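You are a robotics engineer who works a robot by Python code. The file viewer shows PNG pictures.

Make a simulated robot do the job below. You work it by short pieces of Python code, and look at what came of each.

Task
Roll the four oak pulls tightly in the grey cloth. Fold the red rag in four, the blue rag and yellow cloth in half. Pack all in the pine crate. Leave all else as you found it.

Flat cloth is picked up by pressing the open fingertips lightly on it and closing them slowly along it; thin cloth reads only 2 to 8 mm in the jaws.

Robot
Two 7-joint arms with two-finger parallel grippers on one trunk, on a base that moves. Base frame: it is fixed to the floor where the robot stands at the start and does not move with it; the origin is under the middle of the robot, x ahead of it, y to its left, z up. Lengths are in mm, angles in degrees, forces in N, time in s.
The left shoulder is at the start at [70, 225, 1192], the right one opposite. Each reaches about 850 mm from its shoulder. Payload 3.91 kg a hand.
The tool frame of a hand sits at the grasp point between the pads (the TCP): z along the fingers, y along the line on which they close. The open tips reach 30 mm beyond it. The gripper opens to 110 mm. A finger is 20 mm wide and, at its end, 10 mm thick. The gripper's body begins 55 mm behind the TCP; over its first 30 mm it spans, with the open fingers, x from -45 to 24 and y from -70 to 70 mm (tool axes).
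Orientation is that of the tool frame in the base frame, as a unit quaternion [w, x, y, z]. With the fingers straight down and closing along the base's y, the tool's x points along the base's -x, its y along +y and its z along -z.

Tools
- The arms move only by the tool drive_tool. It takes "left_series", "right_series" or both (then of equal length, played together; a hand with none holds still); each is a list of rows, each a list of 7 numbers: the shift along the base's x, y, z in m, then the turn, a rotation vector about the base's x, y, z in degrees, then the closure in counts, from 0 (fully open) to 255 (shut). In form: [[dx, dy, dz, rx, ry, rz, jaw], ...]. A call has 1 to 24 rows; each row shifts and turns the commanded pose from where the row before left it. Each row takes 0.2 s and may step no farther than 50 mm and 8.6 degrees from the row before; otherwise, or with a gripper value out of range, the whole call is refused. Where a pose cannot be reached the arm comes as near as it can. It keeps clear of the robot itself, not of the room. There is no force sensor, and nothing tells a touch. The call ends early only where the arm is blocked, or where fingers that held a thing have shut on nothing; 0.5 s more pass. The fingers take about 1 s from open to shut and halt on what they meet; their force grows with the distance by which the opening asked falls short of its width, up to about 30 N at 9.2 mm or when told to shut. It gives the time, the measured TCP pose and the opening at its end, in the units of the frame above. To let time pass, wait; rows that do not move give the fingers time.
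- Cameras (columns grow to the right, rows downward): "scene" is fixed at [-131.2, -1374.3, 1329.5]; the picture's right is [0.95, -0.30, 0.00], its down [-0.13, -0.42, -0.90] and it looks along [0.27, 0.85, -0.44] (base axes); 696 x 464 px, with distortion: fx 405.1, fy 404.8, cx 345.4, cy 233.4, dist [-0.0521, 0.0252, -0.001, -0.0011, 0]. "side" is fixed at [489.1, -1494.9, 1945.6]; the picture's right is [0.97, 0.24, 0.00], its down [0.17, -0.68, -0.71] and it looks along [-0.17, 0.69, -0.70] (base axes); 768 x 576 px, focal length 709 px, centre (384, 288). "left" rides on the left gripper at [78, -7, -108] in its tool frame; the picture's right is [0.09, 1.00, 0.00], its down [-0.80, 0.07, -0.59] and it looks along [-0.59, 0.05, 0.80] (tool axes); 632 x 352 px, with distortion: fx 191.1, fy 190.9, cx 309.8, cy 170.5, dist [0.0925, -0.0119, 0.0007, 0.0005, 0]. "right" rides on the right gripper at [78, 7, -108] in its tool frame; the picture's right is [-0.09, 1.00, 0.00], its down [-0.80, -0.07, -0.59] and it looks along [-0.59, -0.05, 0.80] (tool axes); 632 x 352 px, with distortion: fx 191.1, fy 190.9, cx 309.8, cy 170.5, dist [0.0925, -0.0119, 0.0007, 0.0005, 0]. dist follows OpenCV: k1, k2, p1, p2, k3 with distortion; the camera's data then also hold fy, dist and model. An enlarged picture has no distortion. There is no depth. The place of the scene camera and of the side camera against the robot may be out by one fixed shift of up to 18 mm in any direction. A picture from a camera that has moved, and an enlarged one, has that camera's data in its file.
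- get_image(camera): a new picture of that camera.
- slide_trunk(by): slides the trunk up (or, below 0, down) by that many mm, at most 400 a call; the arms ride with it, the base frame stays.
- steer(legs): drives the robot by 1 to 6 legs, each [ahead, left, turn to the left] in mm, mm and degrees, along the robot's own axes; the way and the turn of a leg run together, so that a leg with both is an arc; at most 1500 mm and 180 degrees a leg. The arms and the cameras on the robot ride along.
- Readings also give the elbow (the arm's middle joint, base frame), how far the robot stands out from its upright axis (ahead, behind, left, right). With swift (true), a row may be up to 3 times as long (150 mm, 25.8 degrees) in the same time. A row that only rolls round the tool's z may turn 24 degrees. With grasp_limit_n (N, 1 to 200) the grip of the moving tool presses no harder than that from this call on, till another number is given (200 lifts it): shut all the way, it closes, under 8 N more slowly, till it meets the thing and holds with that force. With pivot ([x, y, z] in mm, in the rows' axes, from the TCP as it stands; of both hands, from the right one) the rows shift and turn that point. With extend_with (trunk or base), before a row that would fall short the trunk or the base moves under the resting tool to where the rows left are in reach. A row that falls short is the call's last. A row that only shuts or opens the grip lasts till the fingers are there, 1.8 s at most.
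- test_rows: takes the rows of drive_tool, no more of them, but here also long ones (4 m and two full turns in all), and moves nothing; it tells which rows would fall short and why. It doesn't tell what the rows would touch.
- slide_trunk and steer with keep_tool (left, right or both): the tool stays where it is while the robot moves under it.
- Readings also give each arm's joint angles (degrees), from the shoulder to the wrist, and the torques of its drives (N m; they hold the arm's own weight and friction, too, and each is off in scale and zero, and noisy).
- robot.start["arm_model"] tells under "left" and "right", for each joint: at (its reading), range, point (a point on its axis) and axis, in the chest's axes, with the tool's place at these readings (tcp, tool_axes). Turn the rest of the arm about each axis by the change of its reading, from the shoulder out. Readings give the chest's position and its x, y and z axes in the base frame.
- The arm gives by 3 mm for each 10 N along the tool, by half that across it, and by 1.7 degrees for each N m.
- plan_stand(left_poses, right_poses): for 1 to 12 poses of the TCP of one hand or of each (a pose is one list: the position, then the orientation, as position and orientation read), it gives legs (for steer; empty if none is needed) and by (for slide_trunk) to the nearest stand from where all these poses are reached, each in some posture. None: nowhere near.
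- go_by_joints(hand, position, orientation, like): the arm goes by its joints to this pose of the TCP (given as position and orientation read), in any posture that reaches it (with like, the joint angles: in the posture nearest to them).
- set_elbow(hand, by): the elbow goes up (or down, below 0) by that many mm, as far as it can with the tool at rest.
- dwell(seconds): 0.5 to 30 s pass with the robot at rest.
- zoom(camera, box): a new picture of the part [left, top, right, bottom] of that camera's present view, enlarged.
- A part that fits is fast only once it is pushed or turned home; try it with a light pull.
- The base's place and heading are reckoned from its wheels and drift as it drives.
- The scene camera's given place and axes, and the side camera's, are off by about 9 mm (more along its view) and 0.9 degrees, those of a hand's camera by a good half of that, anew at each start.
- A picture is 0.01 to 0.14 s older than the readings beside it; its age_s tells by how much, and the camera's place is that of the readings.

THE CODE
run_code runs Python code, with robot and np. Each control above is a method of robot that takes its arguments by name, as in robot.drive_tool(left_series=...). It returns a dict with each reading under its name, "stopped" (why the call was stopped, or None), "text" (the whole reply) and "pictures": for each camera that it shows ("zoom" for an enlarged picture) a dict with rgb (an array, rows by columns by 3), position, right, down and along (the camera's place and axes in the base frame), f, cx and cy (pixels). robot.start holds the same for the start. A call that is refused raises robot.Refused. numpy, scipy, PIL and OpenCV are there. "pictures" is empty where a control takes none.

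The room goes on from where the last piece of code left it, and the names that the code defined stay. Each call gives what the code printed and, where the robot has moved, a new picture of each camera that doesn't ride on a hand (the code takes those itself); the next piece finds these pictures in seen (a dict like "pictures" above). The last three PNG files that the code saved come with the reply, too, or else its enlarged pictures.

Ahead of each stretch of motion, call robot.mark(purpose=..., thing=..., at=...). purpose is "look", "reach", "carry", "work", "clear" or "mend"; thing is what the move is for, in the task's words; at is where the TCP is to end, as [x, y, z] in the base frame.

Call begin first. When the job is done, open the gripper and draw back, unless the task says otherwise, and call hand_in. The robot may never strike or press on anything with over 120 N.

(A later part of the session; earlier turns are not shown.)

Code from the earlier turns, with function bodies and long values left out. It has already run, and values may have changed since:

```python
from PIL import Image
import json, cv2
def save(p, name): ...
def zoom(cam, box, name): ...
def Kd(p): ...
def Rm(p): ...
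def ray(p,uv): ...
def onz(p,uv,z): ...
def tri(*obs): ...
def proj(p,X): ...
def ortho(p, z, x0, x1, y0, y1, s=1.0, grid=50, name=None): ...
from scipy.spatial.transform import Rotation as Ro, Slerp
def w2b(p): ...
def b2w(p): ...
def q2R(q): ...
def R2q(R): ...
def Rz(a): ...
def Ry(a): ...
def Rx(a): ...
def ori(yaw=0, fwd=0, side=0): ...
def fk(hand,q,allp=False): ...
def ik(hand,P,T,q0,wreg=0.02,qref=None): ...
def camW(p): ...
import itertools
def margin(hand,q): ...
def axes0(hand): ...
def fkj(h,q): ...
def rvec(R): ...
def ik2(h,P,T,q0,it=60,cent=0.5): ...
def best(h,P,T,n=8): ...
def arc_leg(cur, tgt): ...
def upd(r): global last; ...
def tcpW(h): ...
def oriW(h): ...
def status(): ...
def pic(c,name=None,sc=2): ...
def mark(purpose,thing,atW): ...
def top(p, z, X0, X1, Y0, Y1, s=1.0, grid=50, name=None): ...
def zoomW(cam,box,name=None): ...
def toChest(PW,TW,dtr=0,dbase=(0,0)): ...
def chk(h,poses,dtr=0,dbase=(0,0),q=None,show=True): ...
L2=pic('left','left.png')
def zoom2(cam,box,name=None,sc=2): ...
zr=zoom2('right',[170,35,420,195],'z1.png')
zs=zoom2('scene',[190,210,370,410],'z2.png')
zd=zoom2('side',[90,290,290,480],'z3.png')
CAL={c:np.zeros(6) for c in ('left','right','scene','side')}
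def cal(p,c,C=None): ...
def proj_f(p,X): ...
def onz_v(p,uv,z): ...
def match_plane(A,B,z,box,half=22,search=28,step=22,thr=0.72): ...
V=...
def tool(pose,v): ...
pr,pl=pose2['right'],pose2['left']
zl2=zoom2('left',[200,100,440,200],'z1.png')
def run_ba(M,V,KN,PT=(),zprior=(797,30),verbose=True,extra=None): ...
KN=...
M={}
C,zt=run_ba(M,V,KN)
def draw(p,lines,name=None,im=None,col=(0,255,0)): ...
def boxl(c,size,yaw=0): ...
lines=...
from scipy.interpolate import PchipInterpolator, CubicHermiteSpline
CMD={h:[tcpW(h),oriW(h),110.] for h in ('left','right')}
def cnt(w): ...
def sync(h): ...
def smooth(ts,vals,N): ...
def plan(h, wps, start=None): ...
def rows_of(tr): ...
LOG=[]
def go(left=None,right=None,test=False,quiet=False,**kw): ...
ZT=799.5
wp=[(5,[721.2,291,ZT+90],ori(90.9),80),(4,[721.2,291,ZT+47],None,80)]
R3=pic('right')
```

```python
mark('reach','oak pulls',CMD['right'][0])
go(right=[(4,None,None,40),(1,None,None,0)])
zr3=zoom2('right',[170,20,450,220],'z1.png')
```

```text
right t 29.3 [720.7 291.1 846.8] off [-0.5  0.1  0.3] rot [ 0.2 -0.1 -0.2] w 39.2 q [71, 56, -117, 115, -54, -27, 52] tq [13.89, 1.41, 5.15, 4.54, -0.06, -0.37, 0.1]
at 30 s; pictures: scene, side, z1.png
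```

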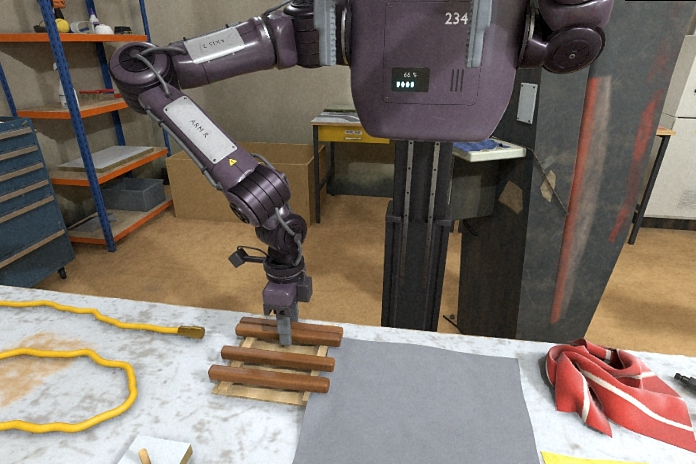

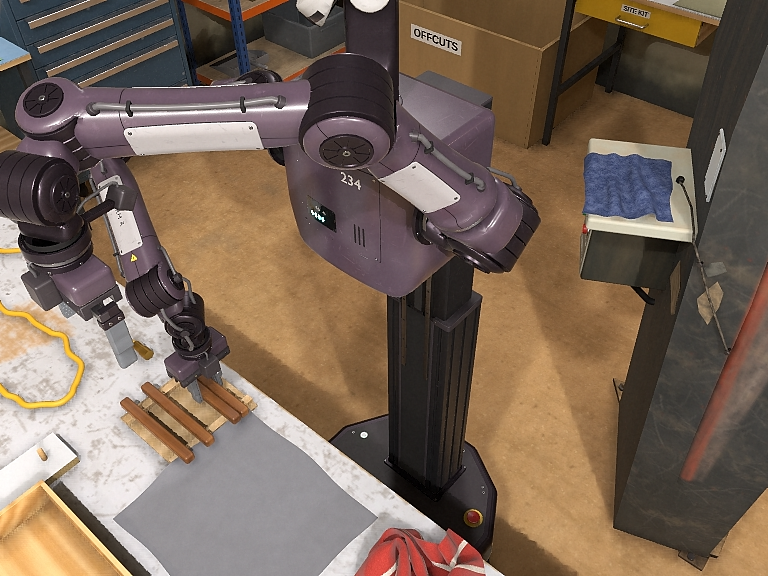

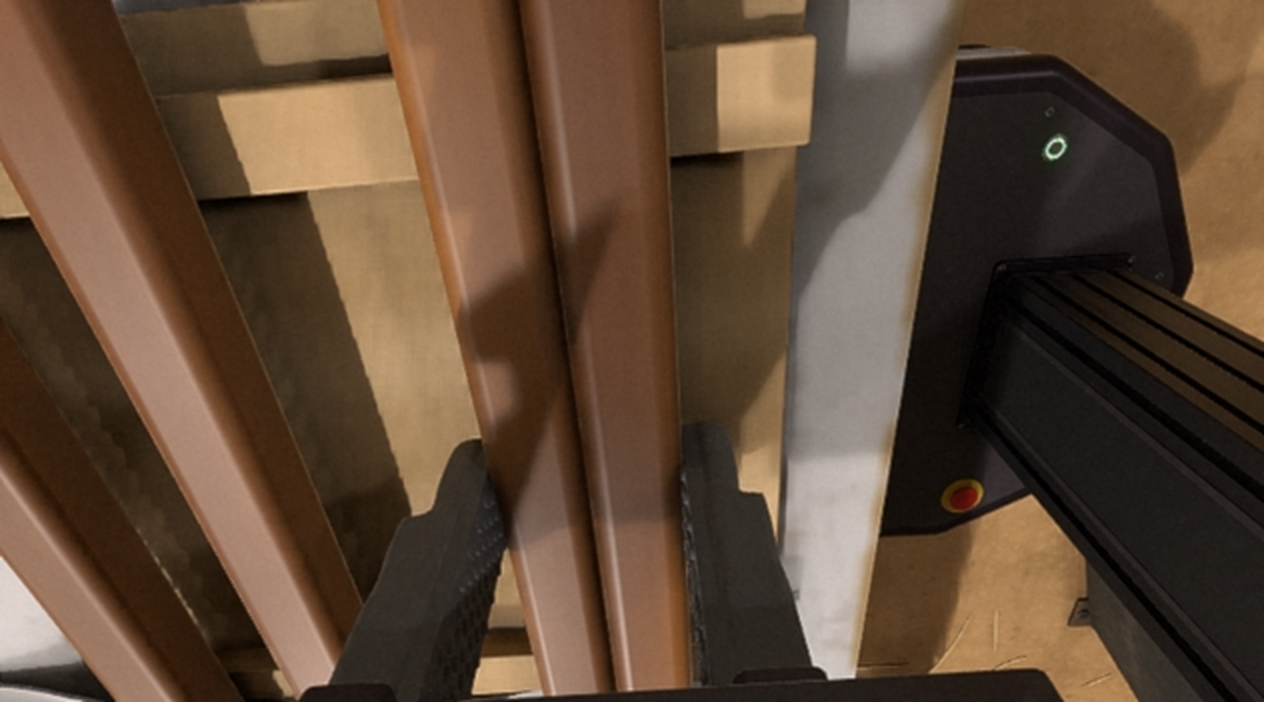

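```python
BX,BY=832,533
mark('carry','oak pulls',[BX,BY,ZT+34])
go(right=[(3,[724,296,ZT+88],None,0),(6,[820,505,ZT+88],ori(90),0),(3,[BX,BY,ZT+45],None,0),(2,[BX,BY,ZT+34],None,0)])
zr4=zoom2('right',[100,0,520,230],'z1.png')
zs4=zoom2('scene',[300,290,540,464],'z2.png',1)
```

```text
Traceback (most recent call last):
  File "code21", line 4, in <module>
    go(right=[(3,[724,296,ZT+88],None,0),(6,[820,505,ZT+88],ori(90),0),(3,[BX,BY,ZT+45],None,0),(2,[BX,BY,ZT+34],None,0)])
    ~~^^^^^^^^^^^^^^^^^^^^^^^^^^^^^^^^^^^^^^^^^^^^^^^^^^^^^^^^^^^^^^^^^^^^^^^^^^^^^^^^^^^^^^^^^^^^^^^^^^^^^^^^^^^^^^^^^^^^
  File "code19", line 32, in go
    else: assert kw.get('swift') or (ms<=50 and mr<=8.6),(h,ms,mr)
                 ^^^^^^^^^^^^^^^^^^^^^^^^^^^^^^^^^^^^^^^
AssertionError: ('right', np.float64(52.26790331641802), np.float64(0.2166666666666722))
at 30 s; pictures: none, as the robot has not moved
```

```python
go(right=[(3,[724,296,ZT+88],None,0),(7,[820,505,ZT+88],ori(90),0),(3,[BX,BY,ZT+45],None,0),(2,[BX,BY,ZT+34],None,0)])
zr4=zoom2('right',[100,0,520,230],'z1.png')
zs4=zoom2('scene',[300,290,540,464],'z2.png',2)
```

```text
right t 36.1 [832.3 533.9 833.2] off [ 0.3  0.9 -0.3] rot [0.1 0.1 0.2] w 39.2 q [70, 5, -109, 74, -65, -14, 68] tq [22.04, -1.04, 7.16, 2.69, -0.02, 0.05, -0.01]
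at 38 s; pictures: scene, side, z1.png, z2.png
```

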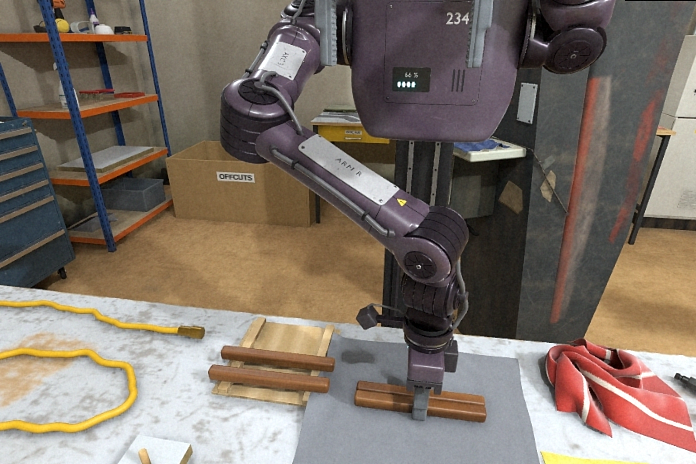

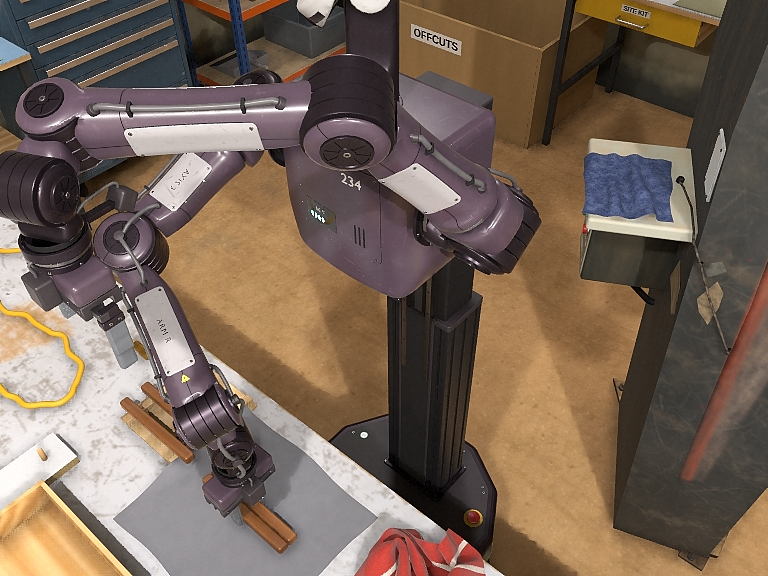

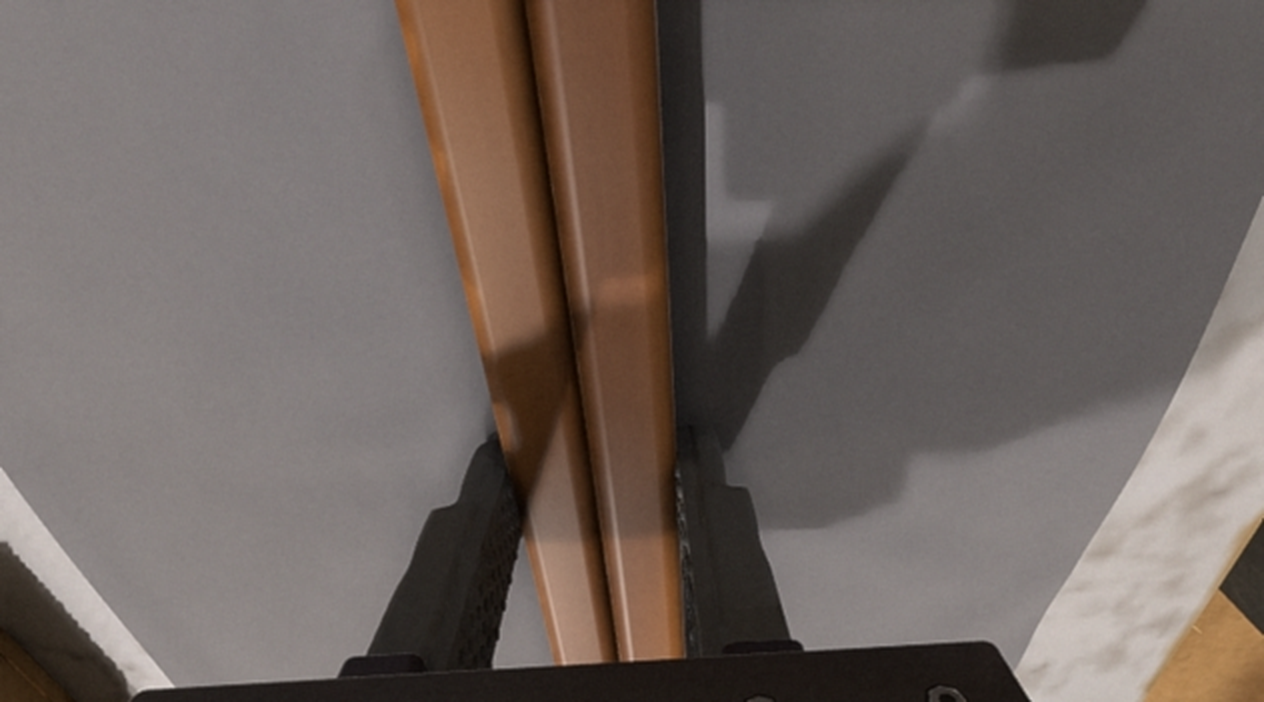

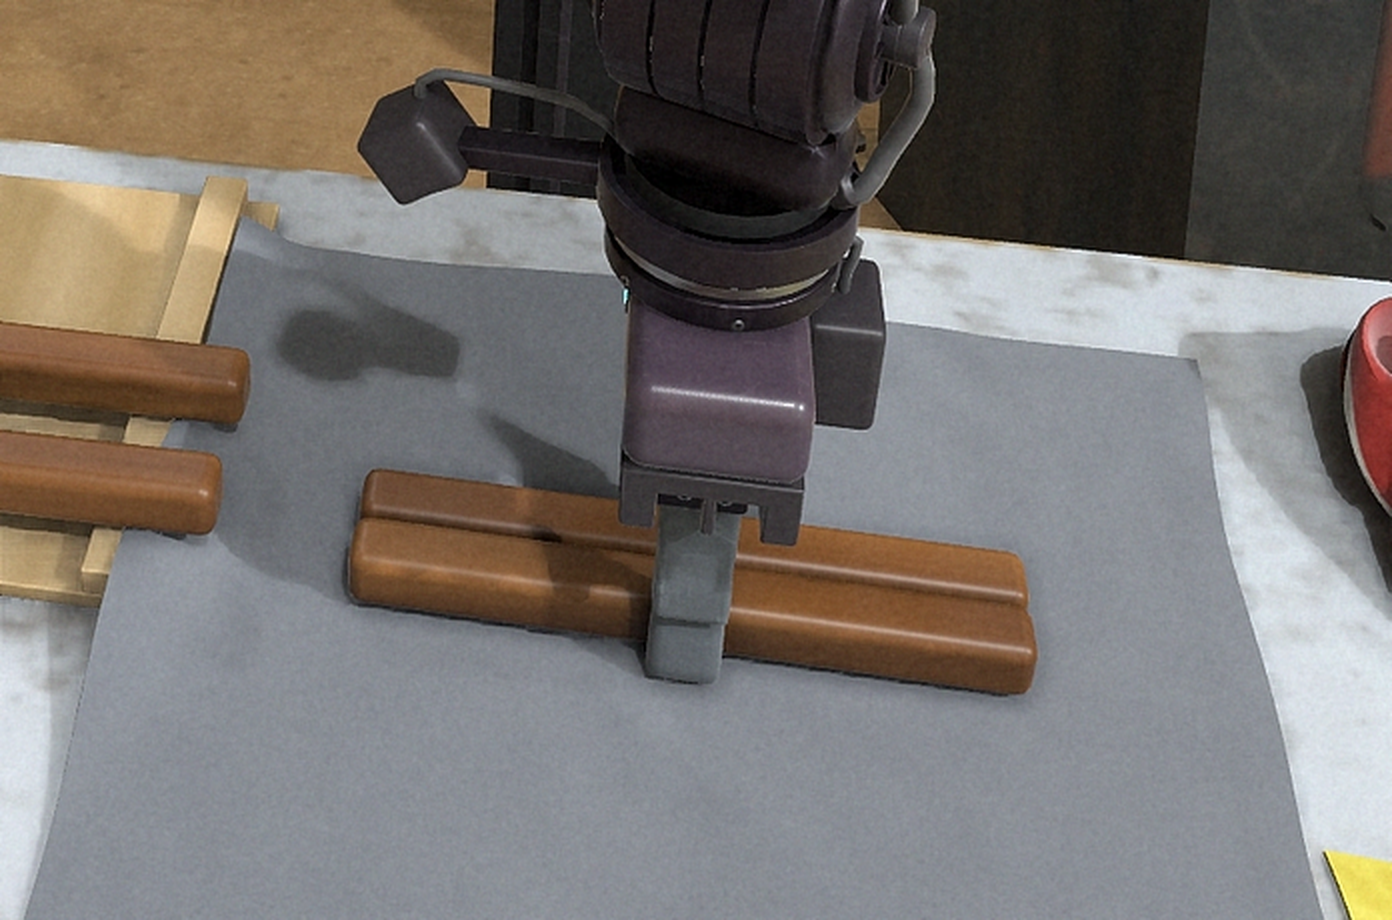

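```python
mark('clear','oak pulls',[BX,BY-10,ZT+80])
go(right=[(1,[BX,BY,ZT+33.3],None,0),(1,None,None,58)],quiet=True)
mark('reach','oak pulls',[816.2,291,ZT+47])
go(right=[(3,[BX,BY-12,ZT+84],None,58),(7,[817,305,ZT+88],ori(90.9),80),(3,[816.2,291,ZT+47],None,80)])
zr4=zoom2('right',[170,20,450,220],'z1.png')
```

```text
right t 43.4 [816.8 291.7 846.9] off [0.6 0.7 0.4] rot [ 0.1 -0.1 -0.2] w 80.0 q [74, 47, -113, 99, -57, -16, 48] tq [18.2, 0.71, 6.38, 2.65, -0.08, 0.07, 0.04]
at 43 s; pictures: scene, side, z1.png
```

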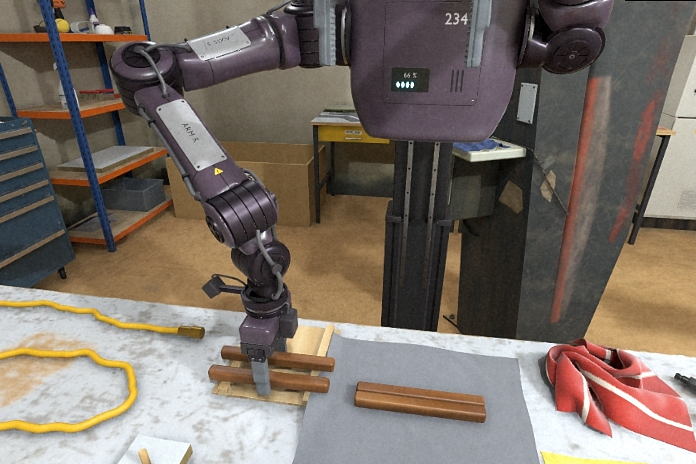

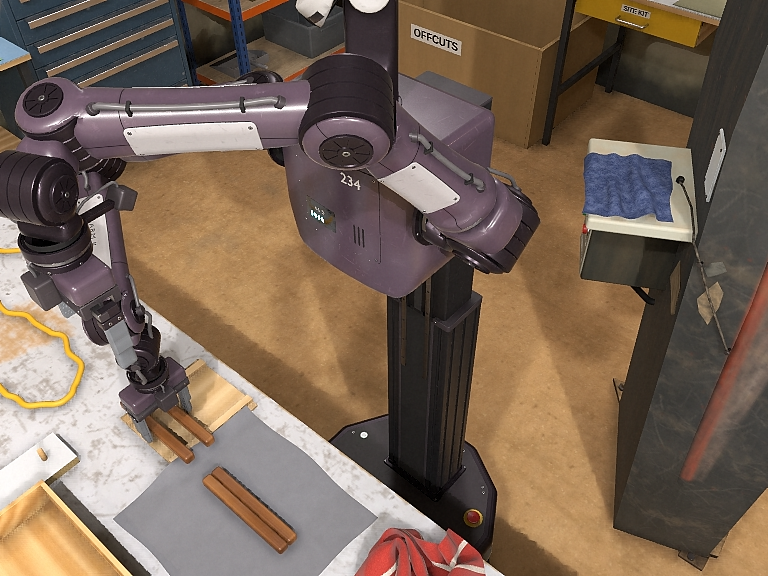

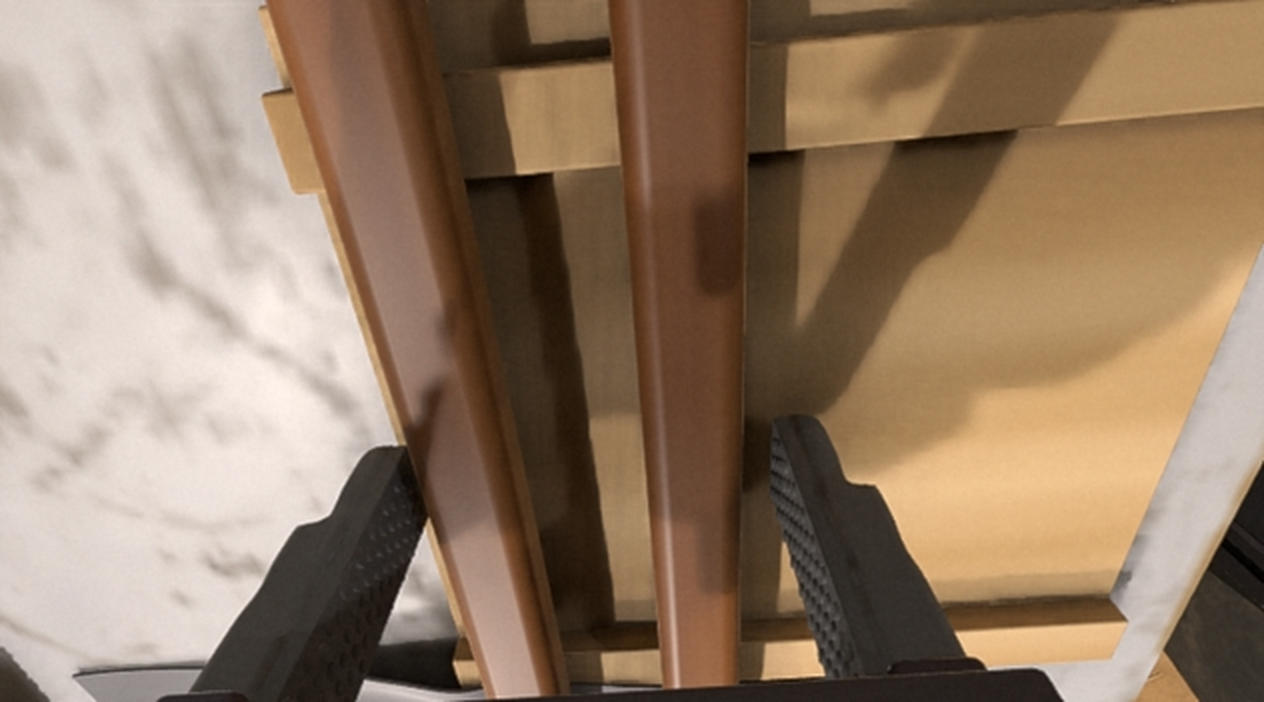

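```python
zs5=zoom2('scene',[300,290,540,464]);zd5=zoom2('side',[100,400,400,576])
go(right=[(1,None,None,48),(1,None,None,0)])
assert 37<last['right_gripper_width']<42
mark('carry','oak pulls',[BX,BY,ZT+54])
go(right=[(3,[818,297,ZT+88],None,0),(7,[831,515,ZT+90],ori(90),0),(2,[BX,BY,ZT+64],None,0),(2,[BX,BY,ZT+53.8],None,0)])
zr4=zoom2('right',[100,0,520,230],'z1.png')
zs4=zoom2('scene',[300,290,540,464],'z2.png',2)
```

```text
right t 49.4 [816.3 291.6 847. ] off [0.1 0.6 0.5] rot [-0.   0.   0.2] w 39.2 q [74, 47, -113, 99, -57, -16, 48] tq [18.88, 1.41, 6.24, 2.58, -0.02, 0.02, -0.07]
right t 52.9 [832.4 534.  853.2] off [ 0.4  1.  -0.1] rot [ 0.  -0.1  0.1] w 39.2 q [71, 6, -107, 77, -67, -14, 71] tq [22.54, -0.93, 7.35, 3.31, 0.09, -0.06, -0.09]
at 55 s; pictures: scene, side, z1.png, z2.png
```

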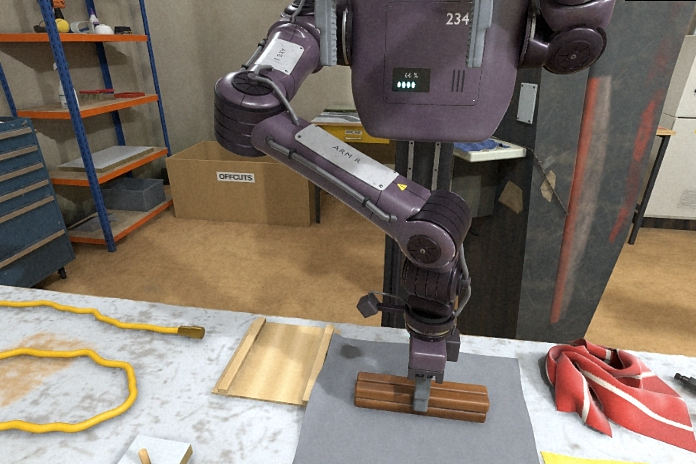

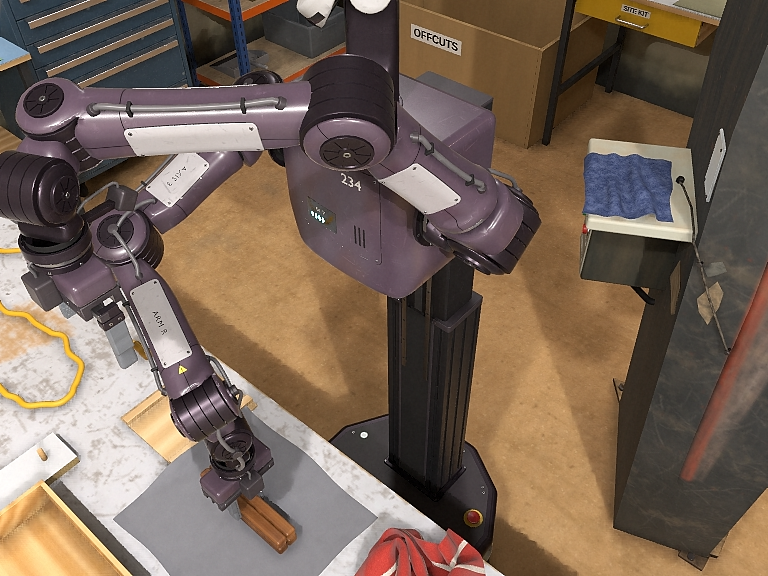

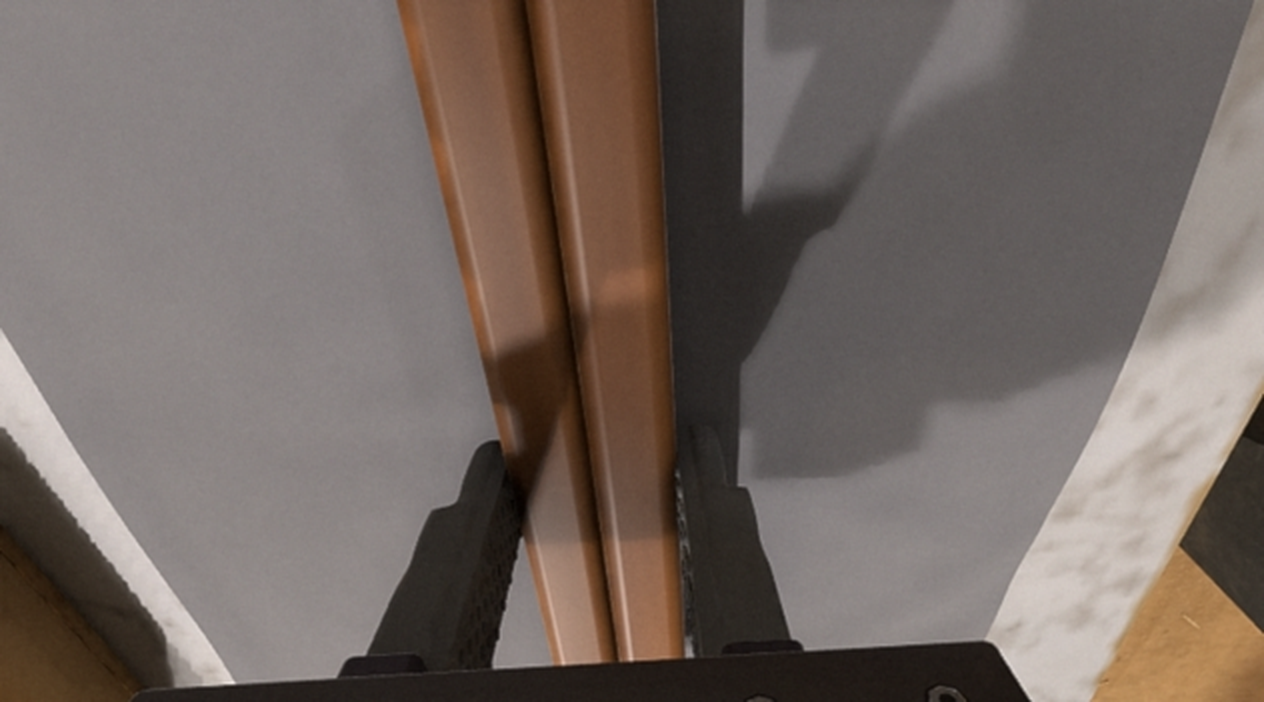

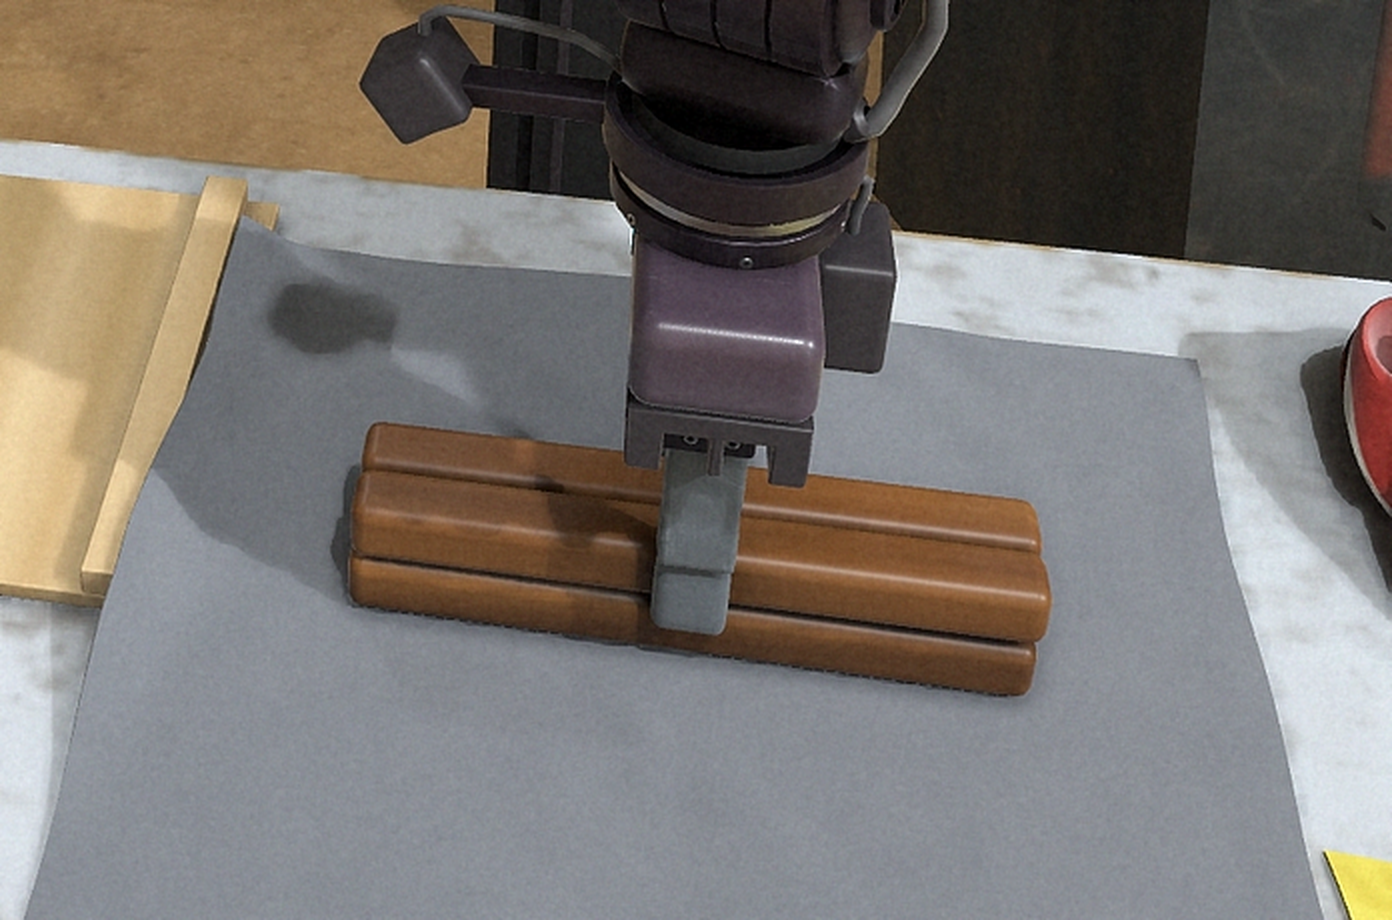

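```python
a=top(cal(zs5,'scene'),ZT+1.5,640,880,330,740,2.6,grid=20)
b=top(cal(zd5,'side'),ZT+1.5,640,880,330,740,2.6,grid=20)
Image.fromarray(np.vstack([a,b])).save('o1.png')
wl=[(5,[860,610,1230],ori(-30),80),(8,[730,630,960],ori(-80),40),(5,[712,623,ZT+50],ori(-90),30)]
wr=[(3,[BX,BY-8,ZT+100],None,58),(6,[730,455,ZT+100],None,40),(4,[712,443,ZT+50],None,30)]
go(left=wl,right=wr,test=True)
```

```text
left rows 18 max step 43.4 mm 7.3 deg
right rows 18 max step 28.0 mm 0.0 deg
  own ik left min margin 8 max err 0.0 [  72.   31. -117.  112.  -60.  -28.   78.]
  own ik right min margin 13 max err 0.0 [  66.   27. -109.  108.  -67.  -30.   78.]
every row is in reach
at 57 s; pictures: scene, side, o1.png
```

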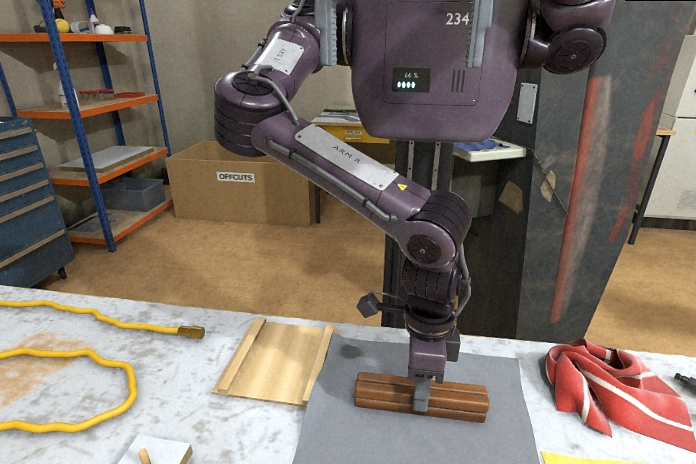

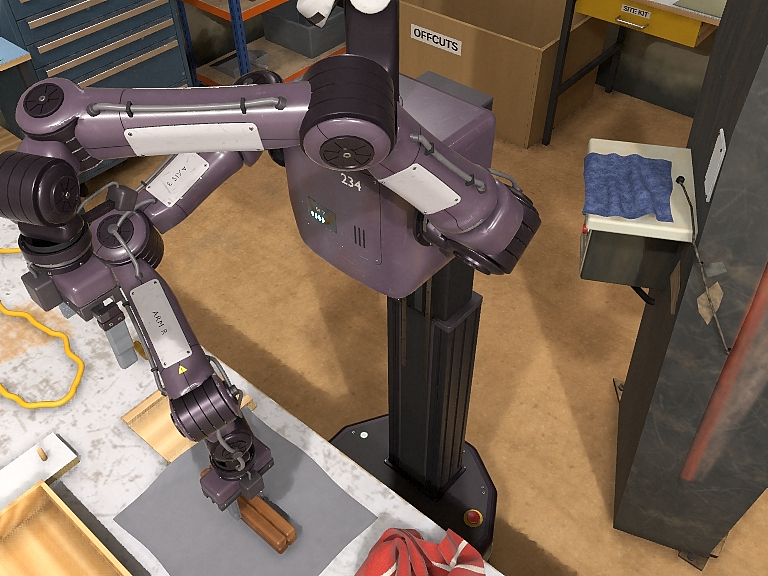

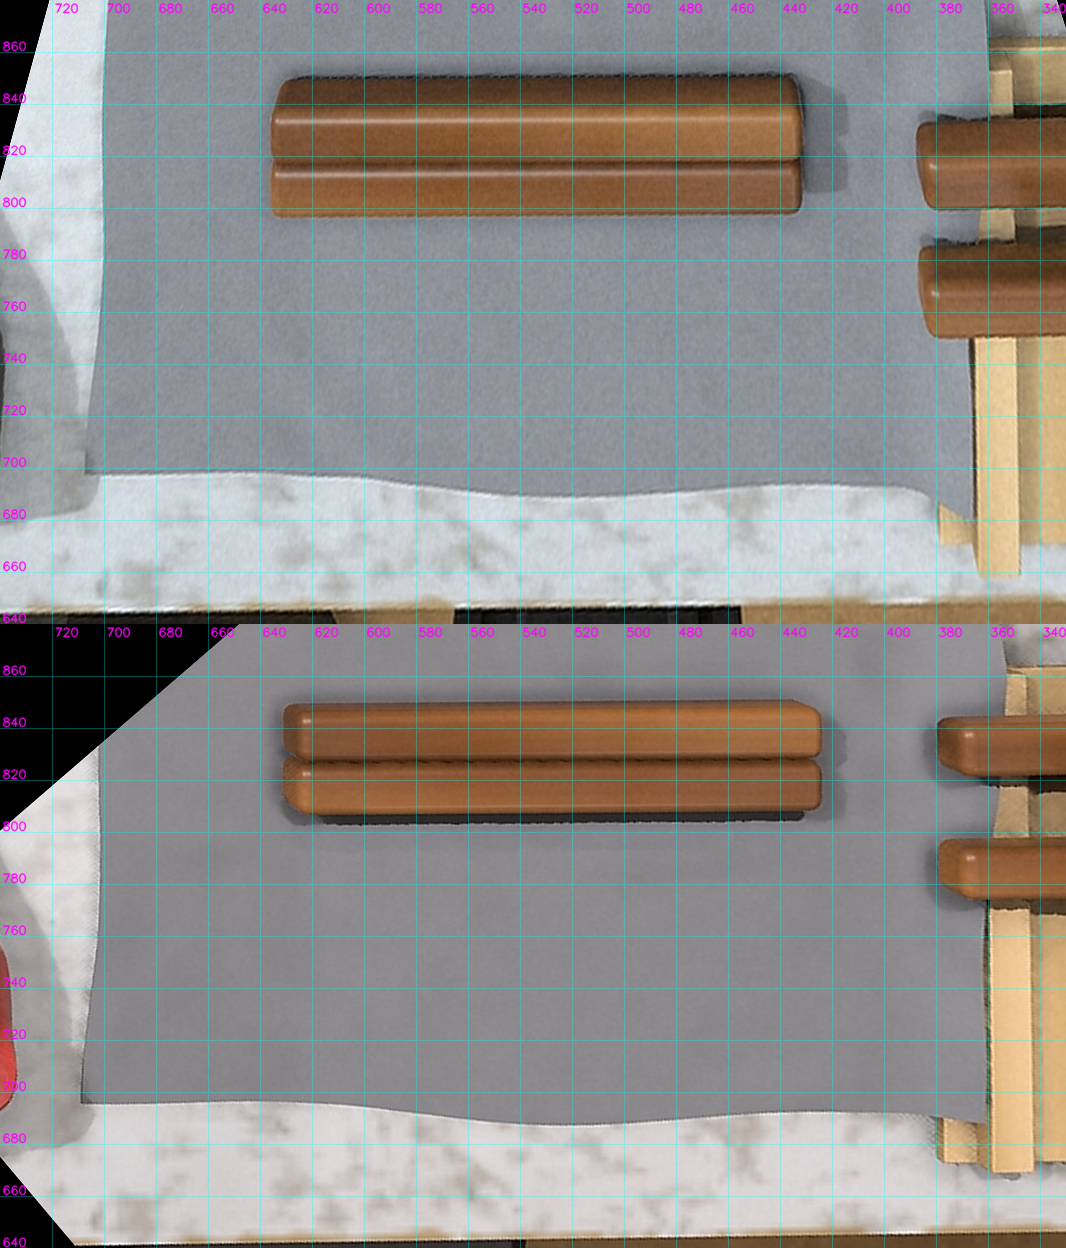

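```python
mark('clear','oak pulls',[BX,BY-8,ZT+100])
go(right=[(1,[BX,BY,ZT+53],None,0),(1,None,None,58)],quiet=True)
mark('reach','grey cloth',[715,443,ZT+36])
wl=[(5,[860,610,1230],ori(-30),80),(8,[730,625,960],ori(-80),40),(6,[719,623,ZT+36],ori(-90),32)]
wr=[(4,[BX,BY-8,ZT+100],None,58),(8,[730,455,ZT+100],None,40),(7,[715,443,ZT+36],None,32)]
go(left=wl,right=wr)
zl=zoom2('left',[130,20,490,220],'z1.png');zr=zoom2('right',[130,20,490,220],'z2.png');zs=zoom2('scene',[300,290,540,464],'z3.png')
```

```text
left t 64.5 [717.2 624.1 836. ] off [-1.8  1.1  0.5] rot [0.1 0.1 0.3] w 31.2 q [78, 27, -127, 110, -52, -24, 80] tq [12.33, 0.85, 7.25, 3.36, -0.08, -0.19, 0.07]
right t 64.5 [714.5 443.8 836.1] off [-0.5  0.8  0.6] rot [ 0.  -0.1 -0. ] w 32.0 q [68, 25, -114, 106, -62, -29, 78] tq [17.18, 0.24, 5.82, 5.12, -0.02, 0.08, -0.07]
at 65 s; pictures: scene, side, z1.png, z2.png, z3.png
```

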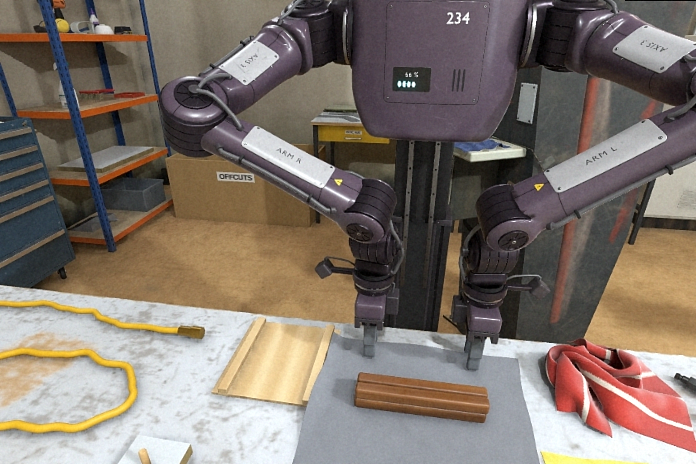

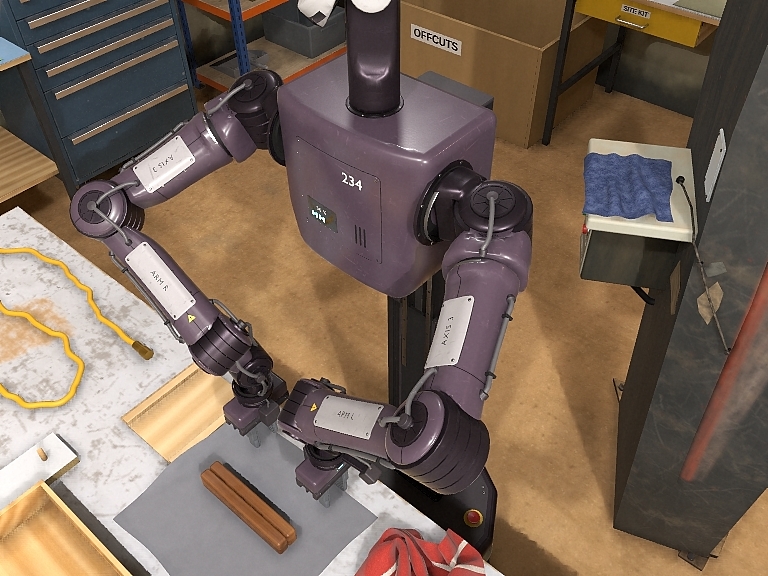

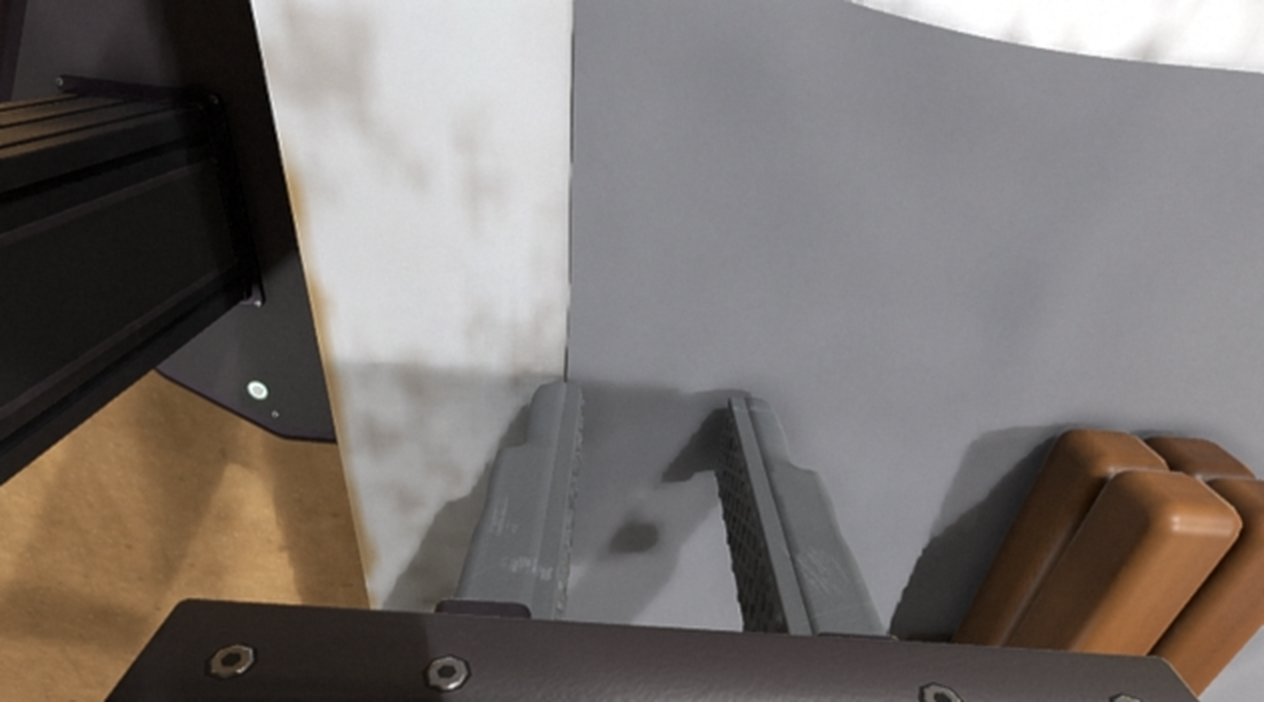

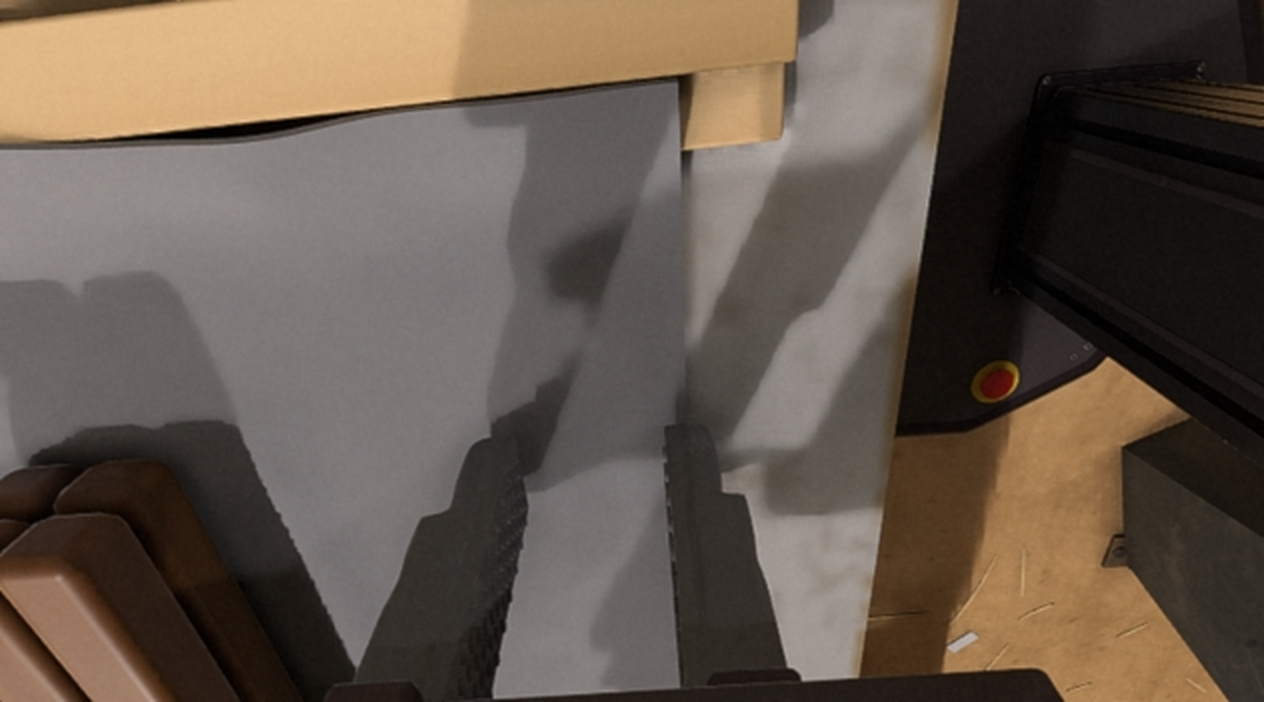

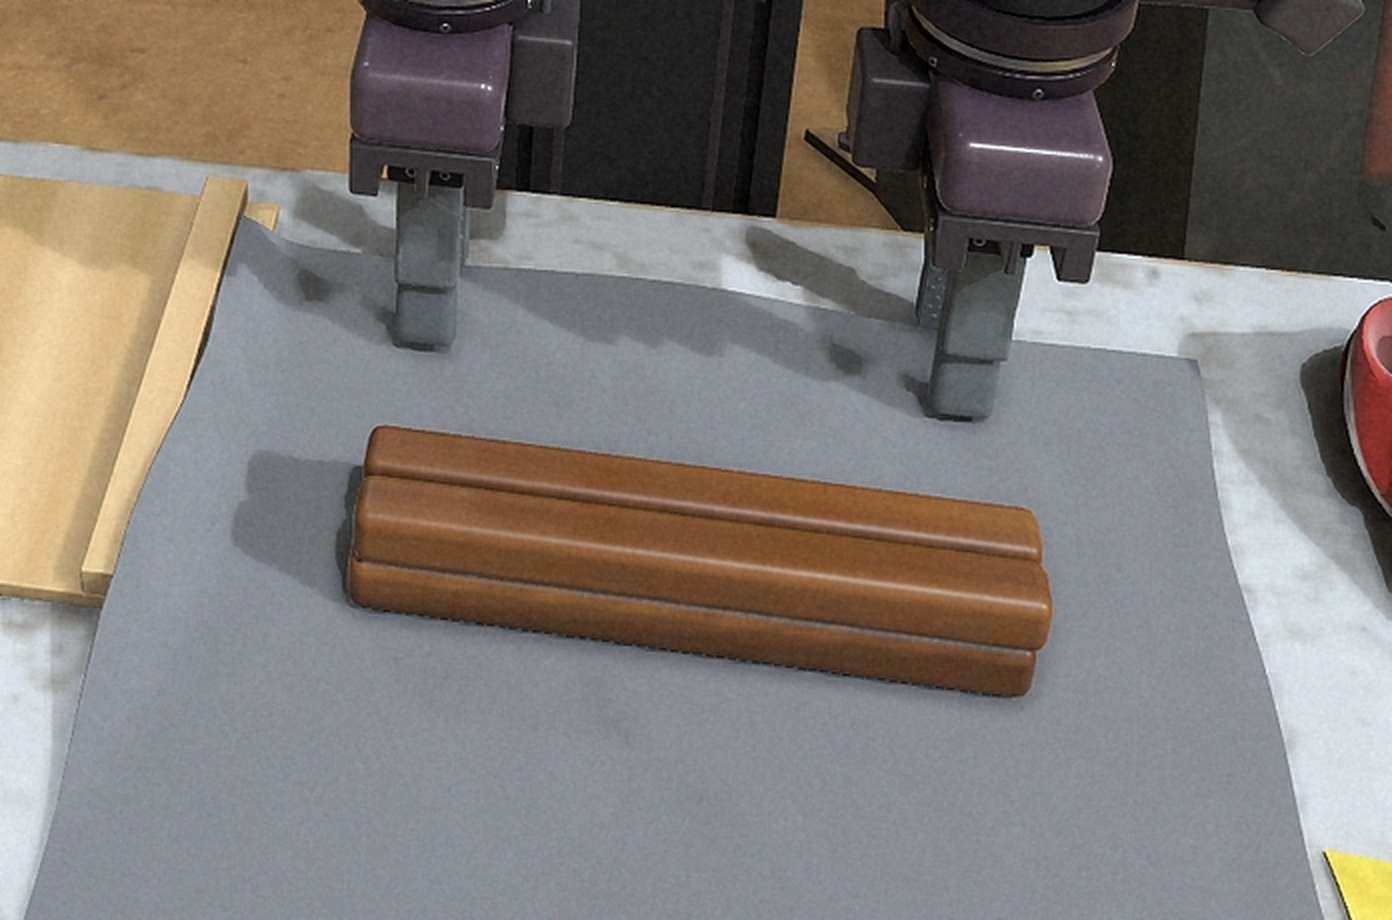

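```python
def fz(h,r=None,r0=None):
    # tool force estimate from the change of joint torques
    r=last if r is None else r
    q=np.array(r[h+'_joint angles']);P,T,J,ps=fkj(h,q);Jv=J[:3]*180/np.pi/1000
    d=np.array(r[h+'_joint torques'])-np.array(r0[h+'_joint torques'])
    return np.round(-np.linalg.lstsq(Jv.T,d,rcond=None)[0],1)
free=last
mark('reach','grey cloth',[715,443,ZT+29.5])
go(left=[(2,[720,623,ZT+29.5],None,None)],right=[(2,[715,443,ZT+29.5],None,None)])
print(fz('left',r0=free),fz('right',r0=free))
zs=zoom2('scene',[340,310,510,400],'z3.png')
```

```text
left t 65.2 [718.2 624.4 831.6] off [-1.8  1.4  2.6] rot [0.2 0.1 0.2] w 31.2 q [77, 26, -127, 109, -52, -24, 79] tq [11.07, -0.24, 6.44, 1.71, 0.32, -0.03, 0.02]
right t 65.2 [714.5 443.8 831.6] off [-0.5  0.8  2.6] rot [ 0.  -0.1  0.1] w 32.0 q [67, 25, -114, 105, -62, -29, 77] tq [14.7, -0.28, 4.96, 4.08, 0.17, 0.28, -0.1]
[-1.7  2.8 10.1] [ 0.1 -2.6  9.4]
at 65 s; pictures: scene, side, z3.png
```

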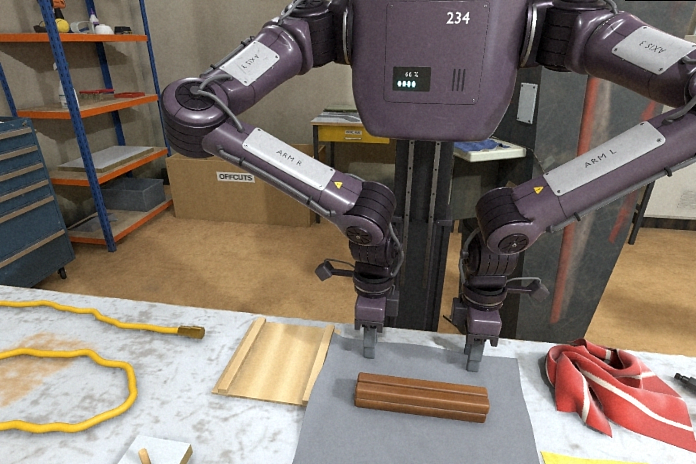

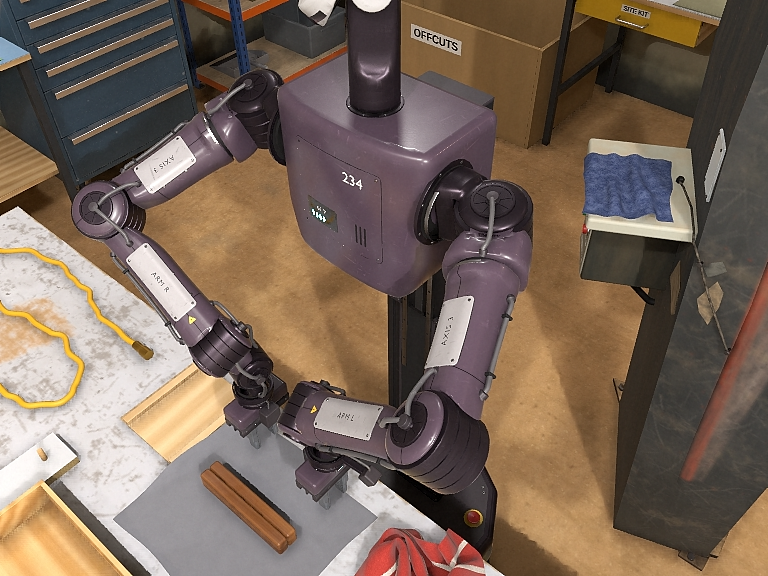

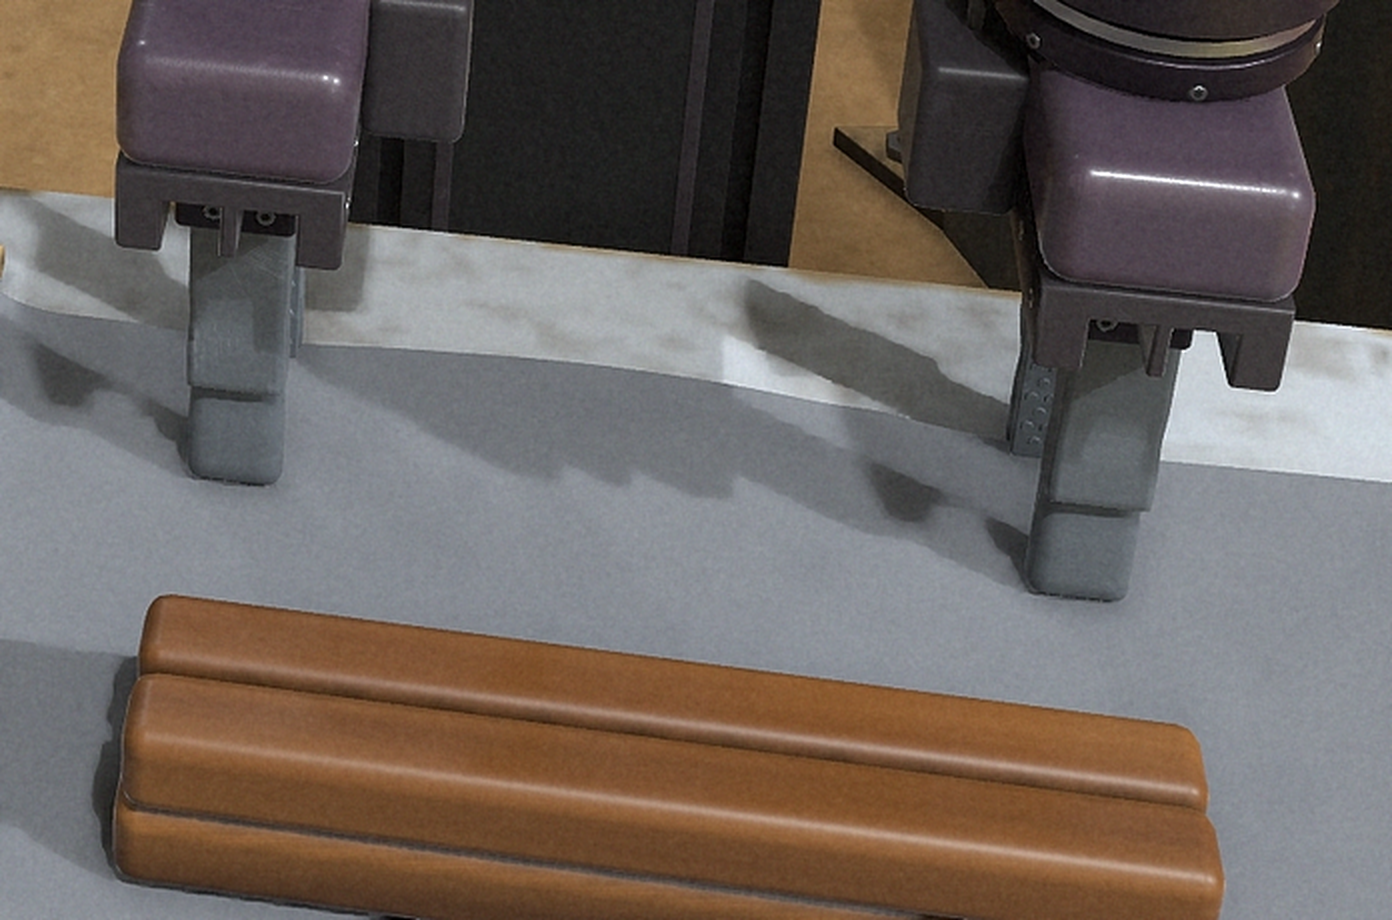

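```python
def pinch_tr(h,shift,ws,dz=0.0):
    P,T,w0=CMD[h];tr=[(P.copy(),T,w0)]
    for i,w in enumerate(ws):
        f=(w0-max(w,3))/(w0-3);tr.append((P+np.array(shift,float)*f+[0,0,dz*min(1,(i+1)/2)],T,w))
    return {'tr':tr}
mark('work','grey cloth',[729,443,ZT+30])
ws=[27,22,17,12,6,0,0,0]
go(left=pinch_tr('left',[14,0,0],ws,0.6),right=pinch_tr('right',[14,0,0],ws,0.6))
print(fz('left',r0=free),fz('right',r0=free))
zl=zoom2('left',[210,60,410,200],'z1.png');zr=zoom2('right',[210,60,410,200],'z2.png');zs=zoom2('scene',[320,310,530,420],'z3.png')
```

```text
left t 67.2 [732.3 624.4 831.7] off [-1.7  1.4  2.1] rot [-0.2  0.2 -0. ] w 2.4 q [78, 27, -127, 108, -52, -22, 77] tq [12.82, 0.53, 6.01, 1.71, -0.04, -0.3, 0.13]
right t 67.2 [728.6 444.3 831.7] off [-0.4  1.3  2.1] rot [0.1 0.  0.1] w 2.0 q [68, 25, -113, 103, -62, -27, 75] tq [16.34, 0.48, 5.0, 3.82, -0.23, -0.08, 0.03]
[-2.3 -0.2  5. ] [-1.2 -0.2  5.7]
at 67 s; pictures: scene, side, z1.png, z2.png, z3.png
```

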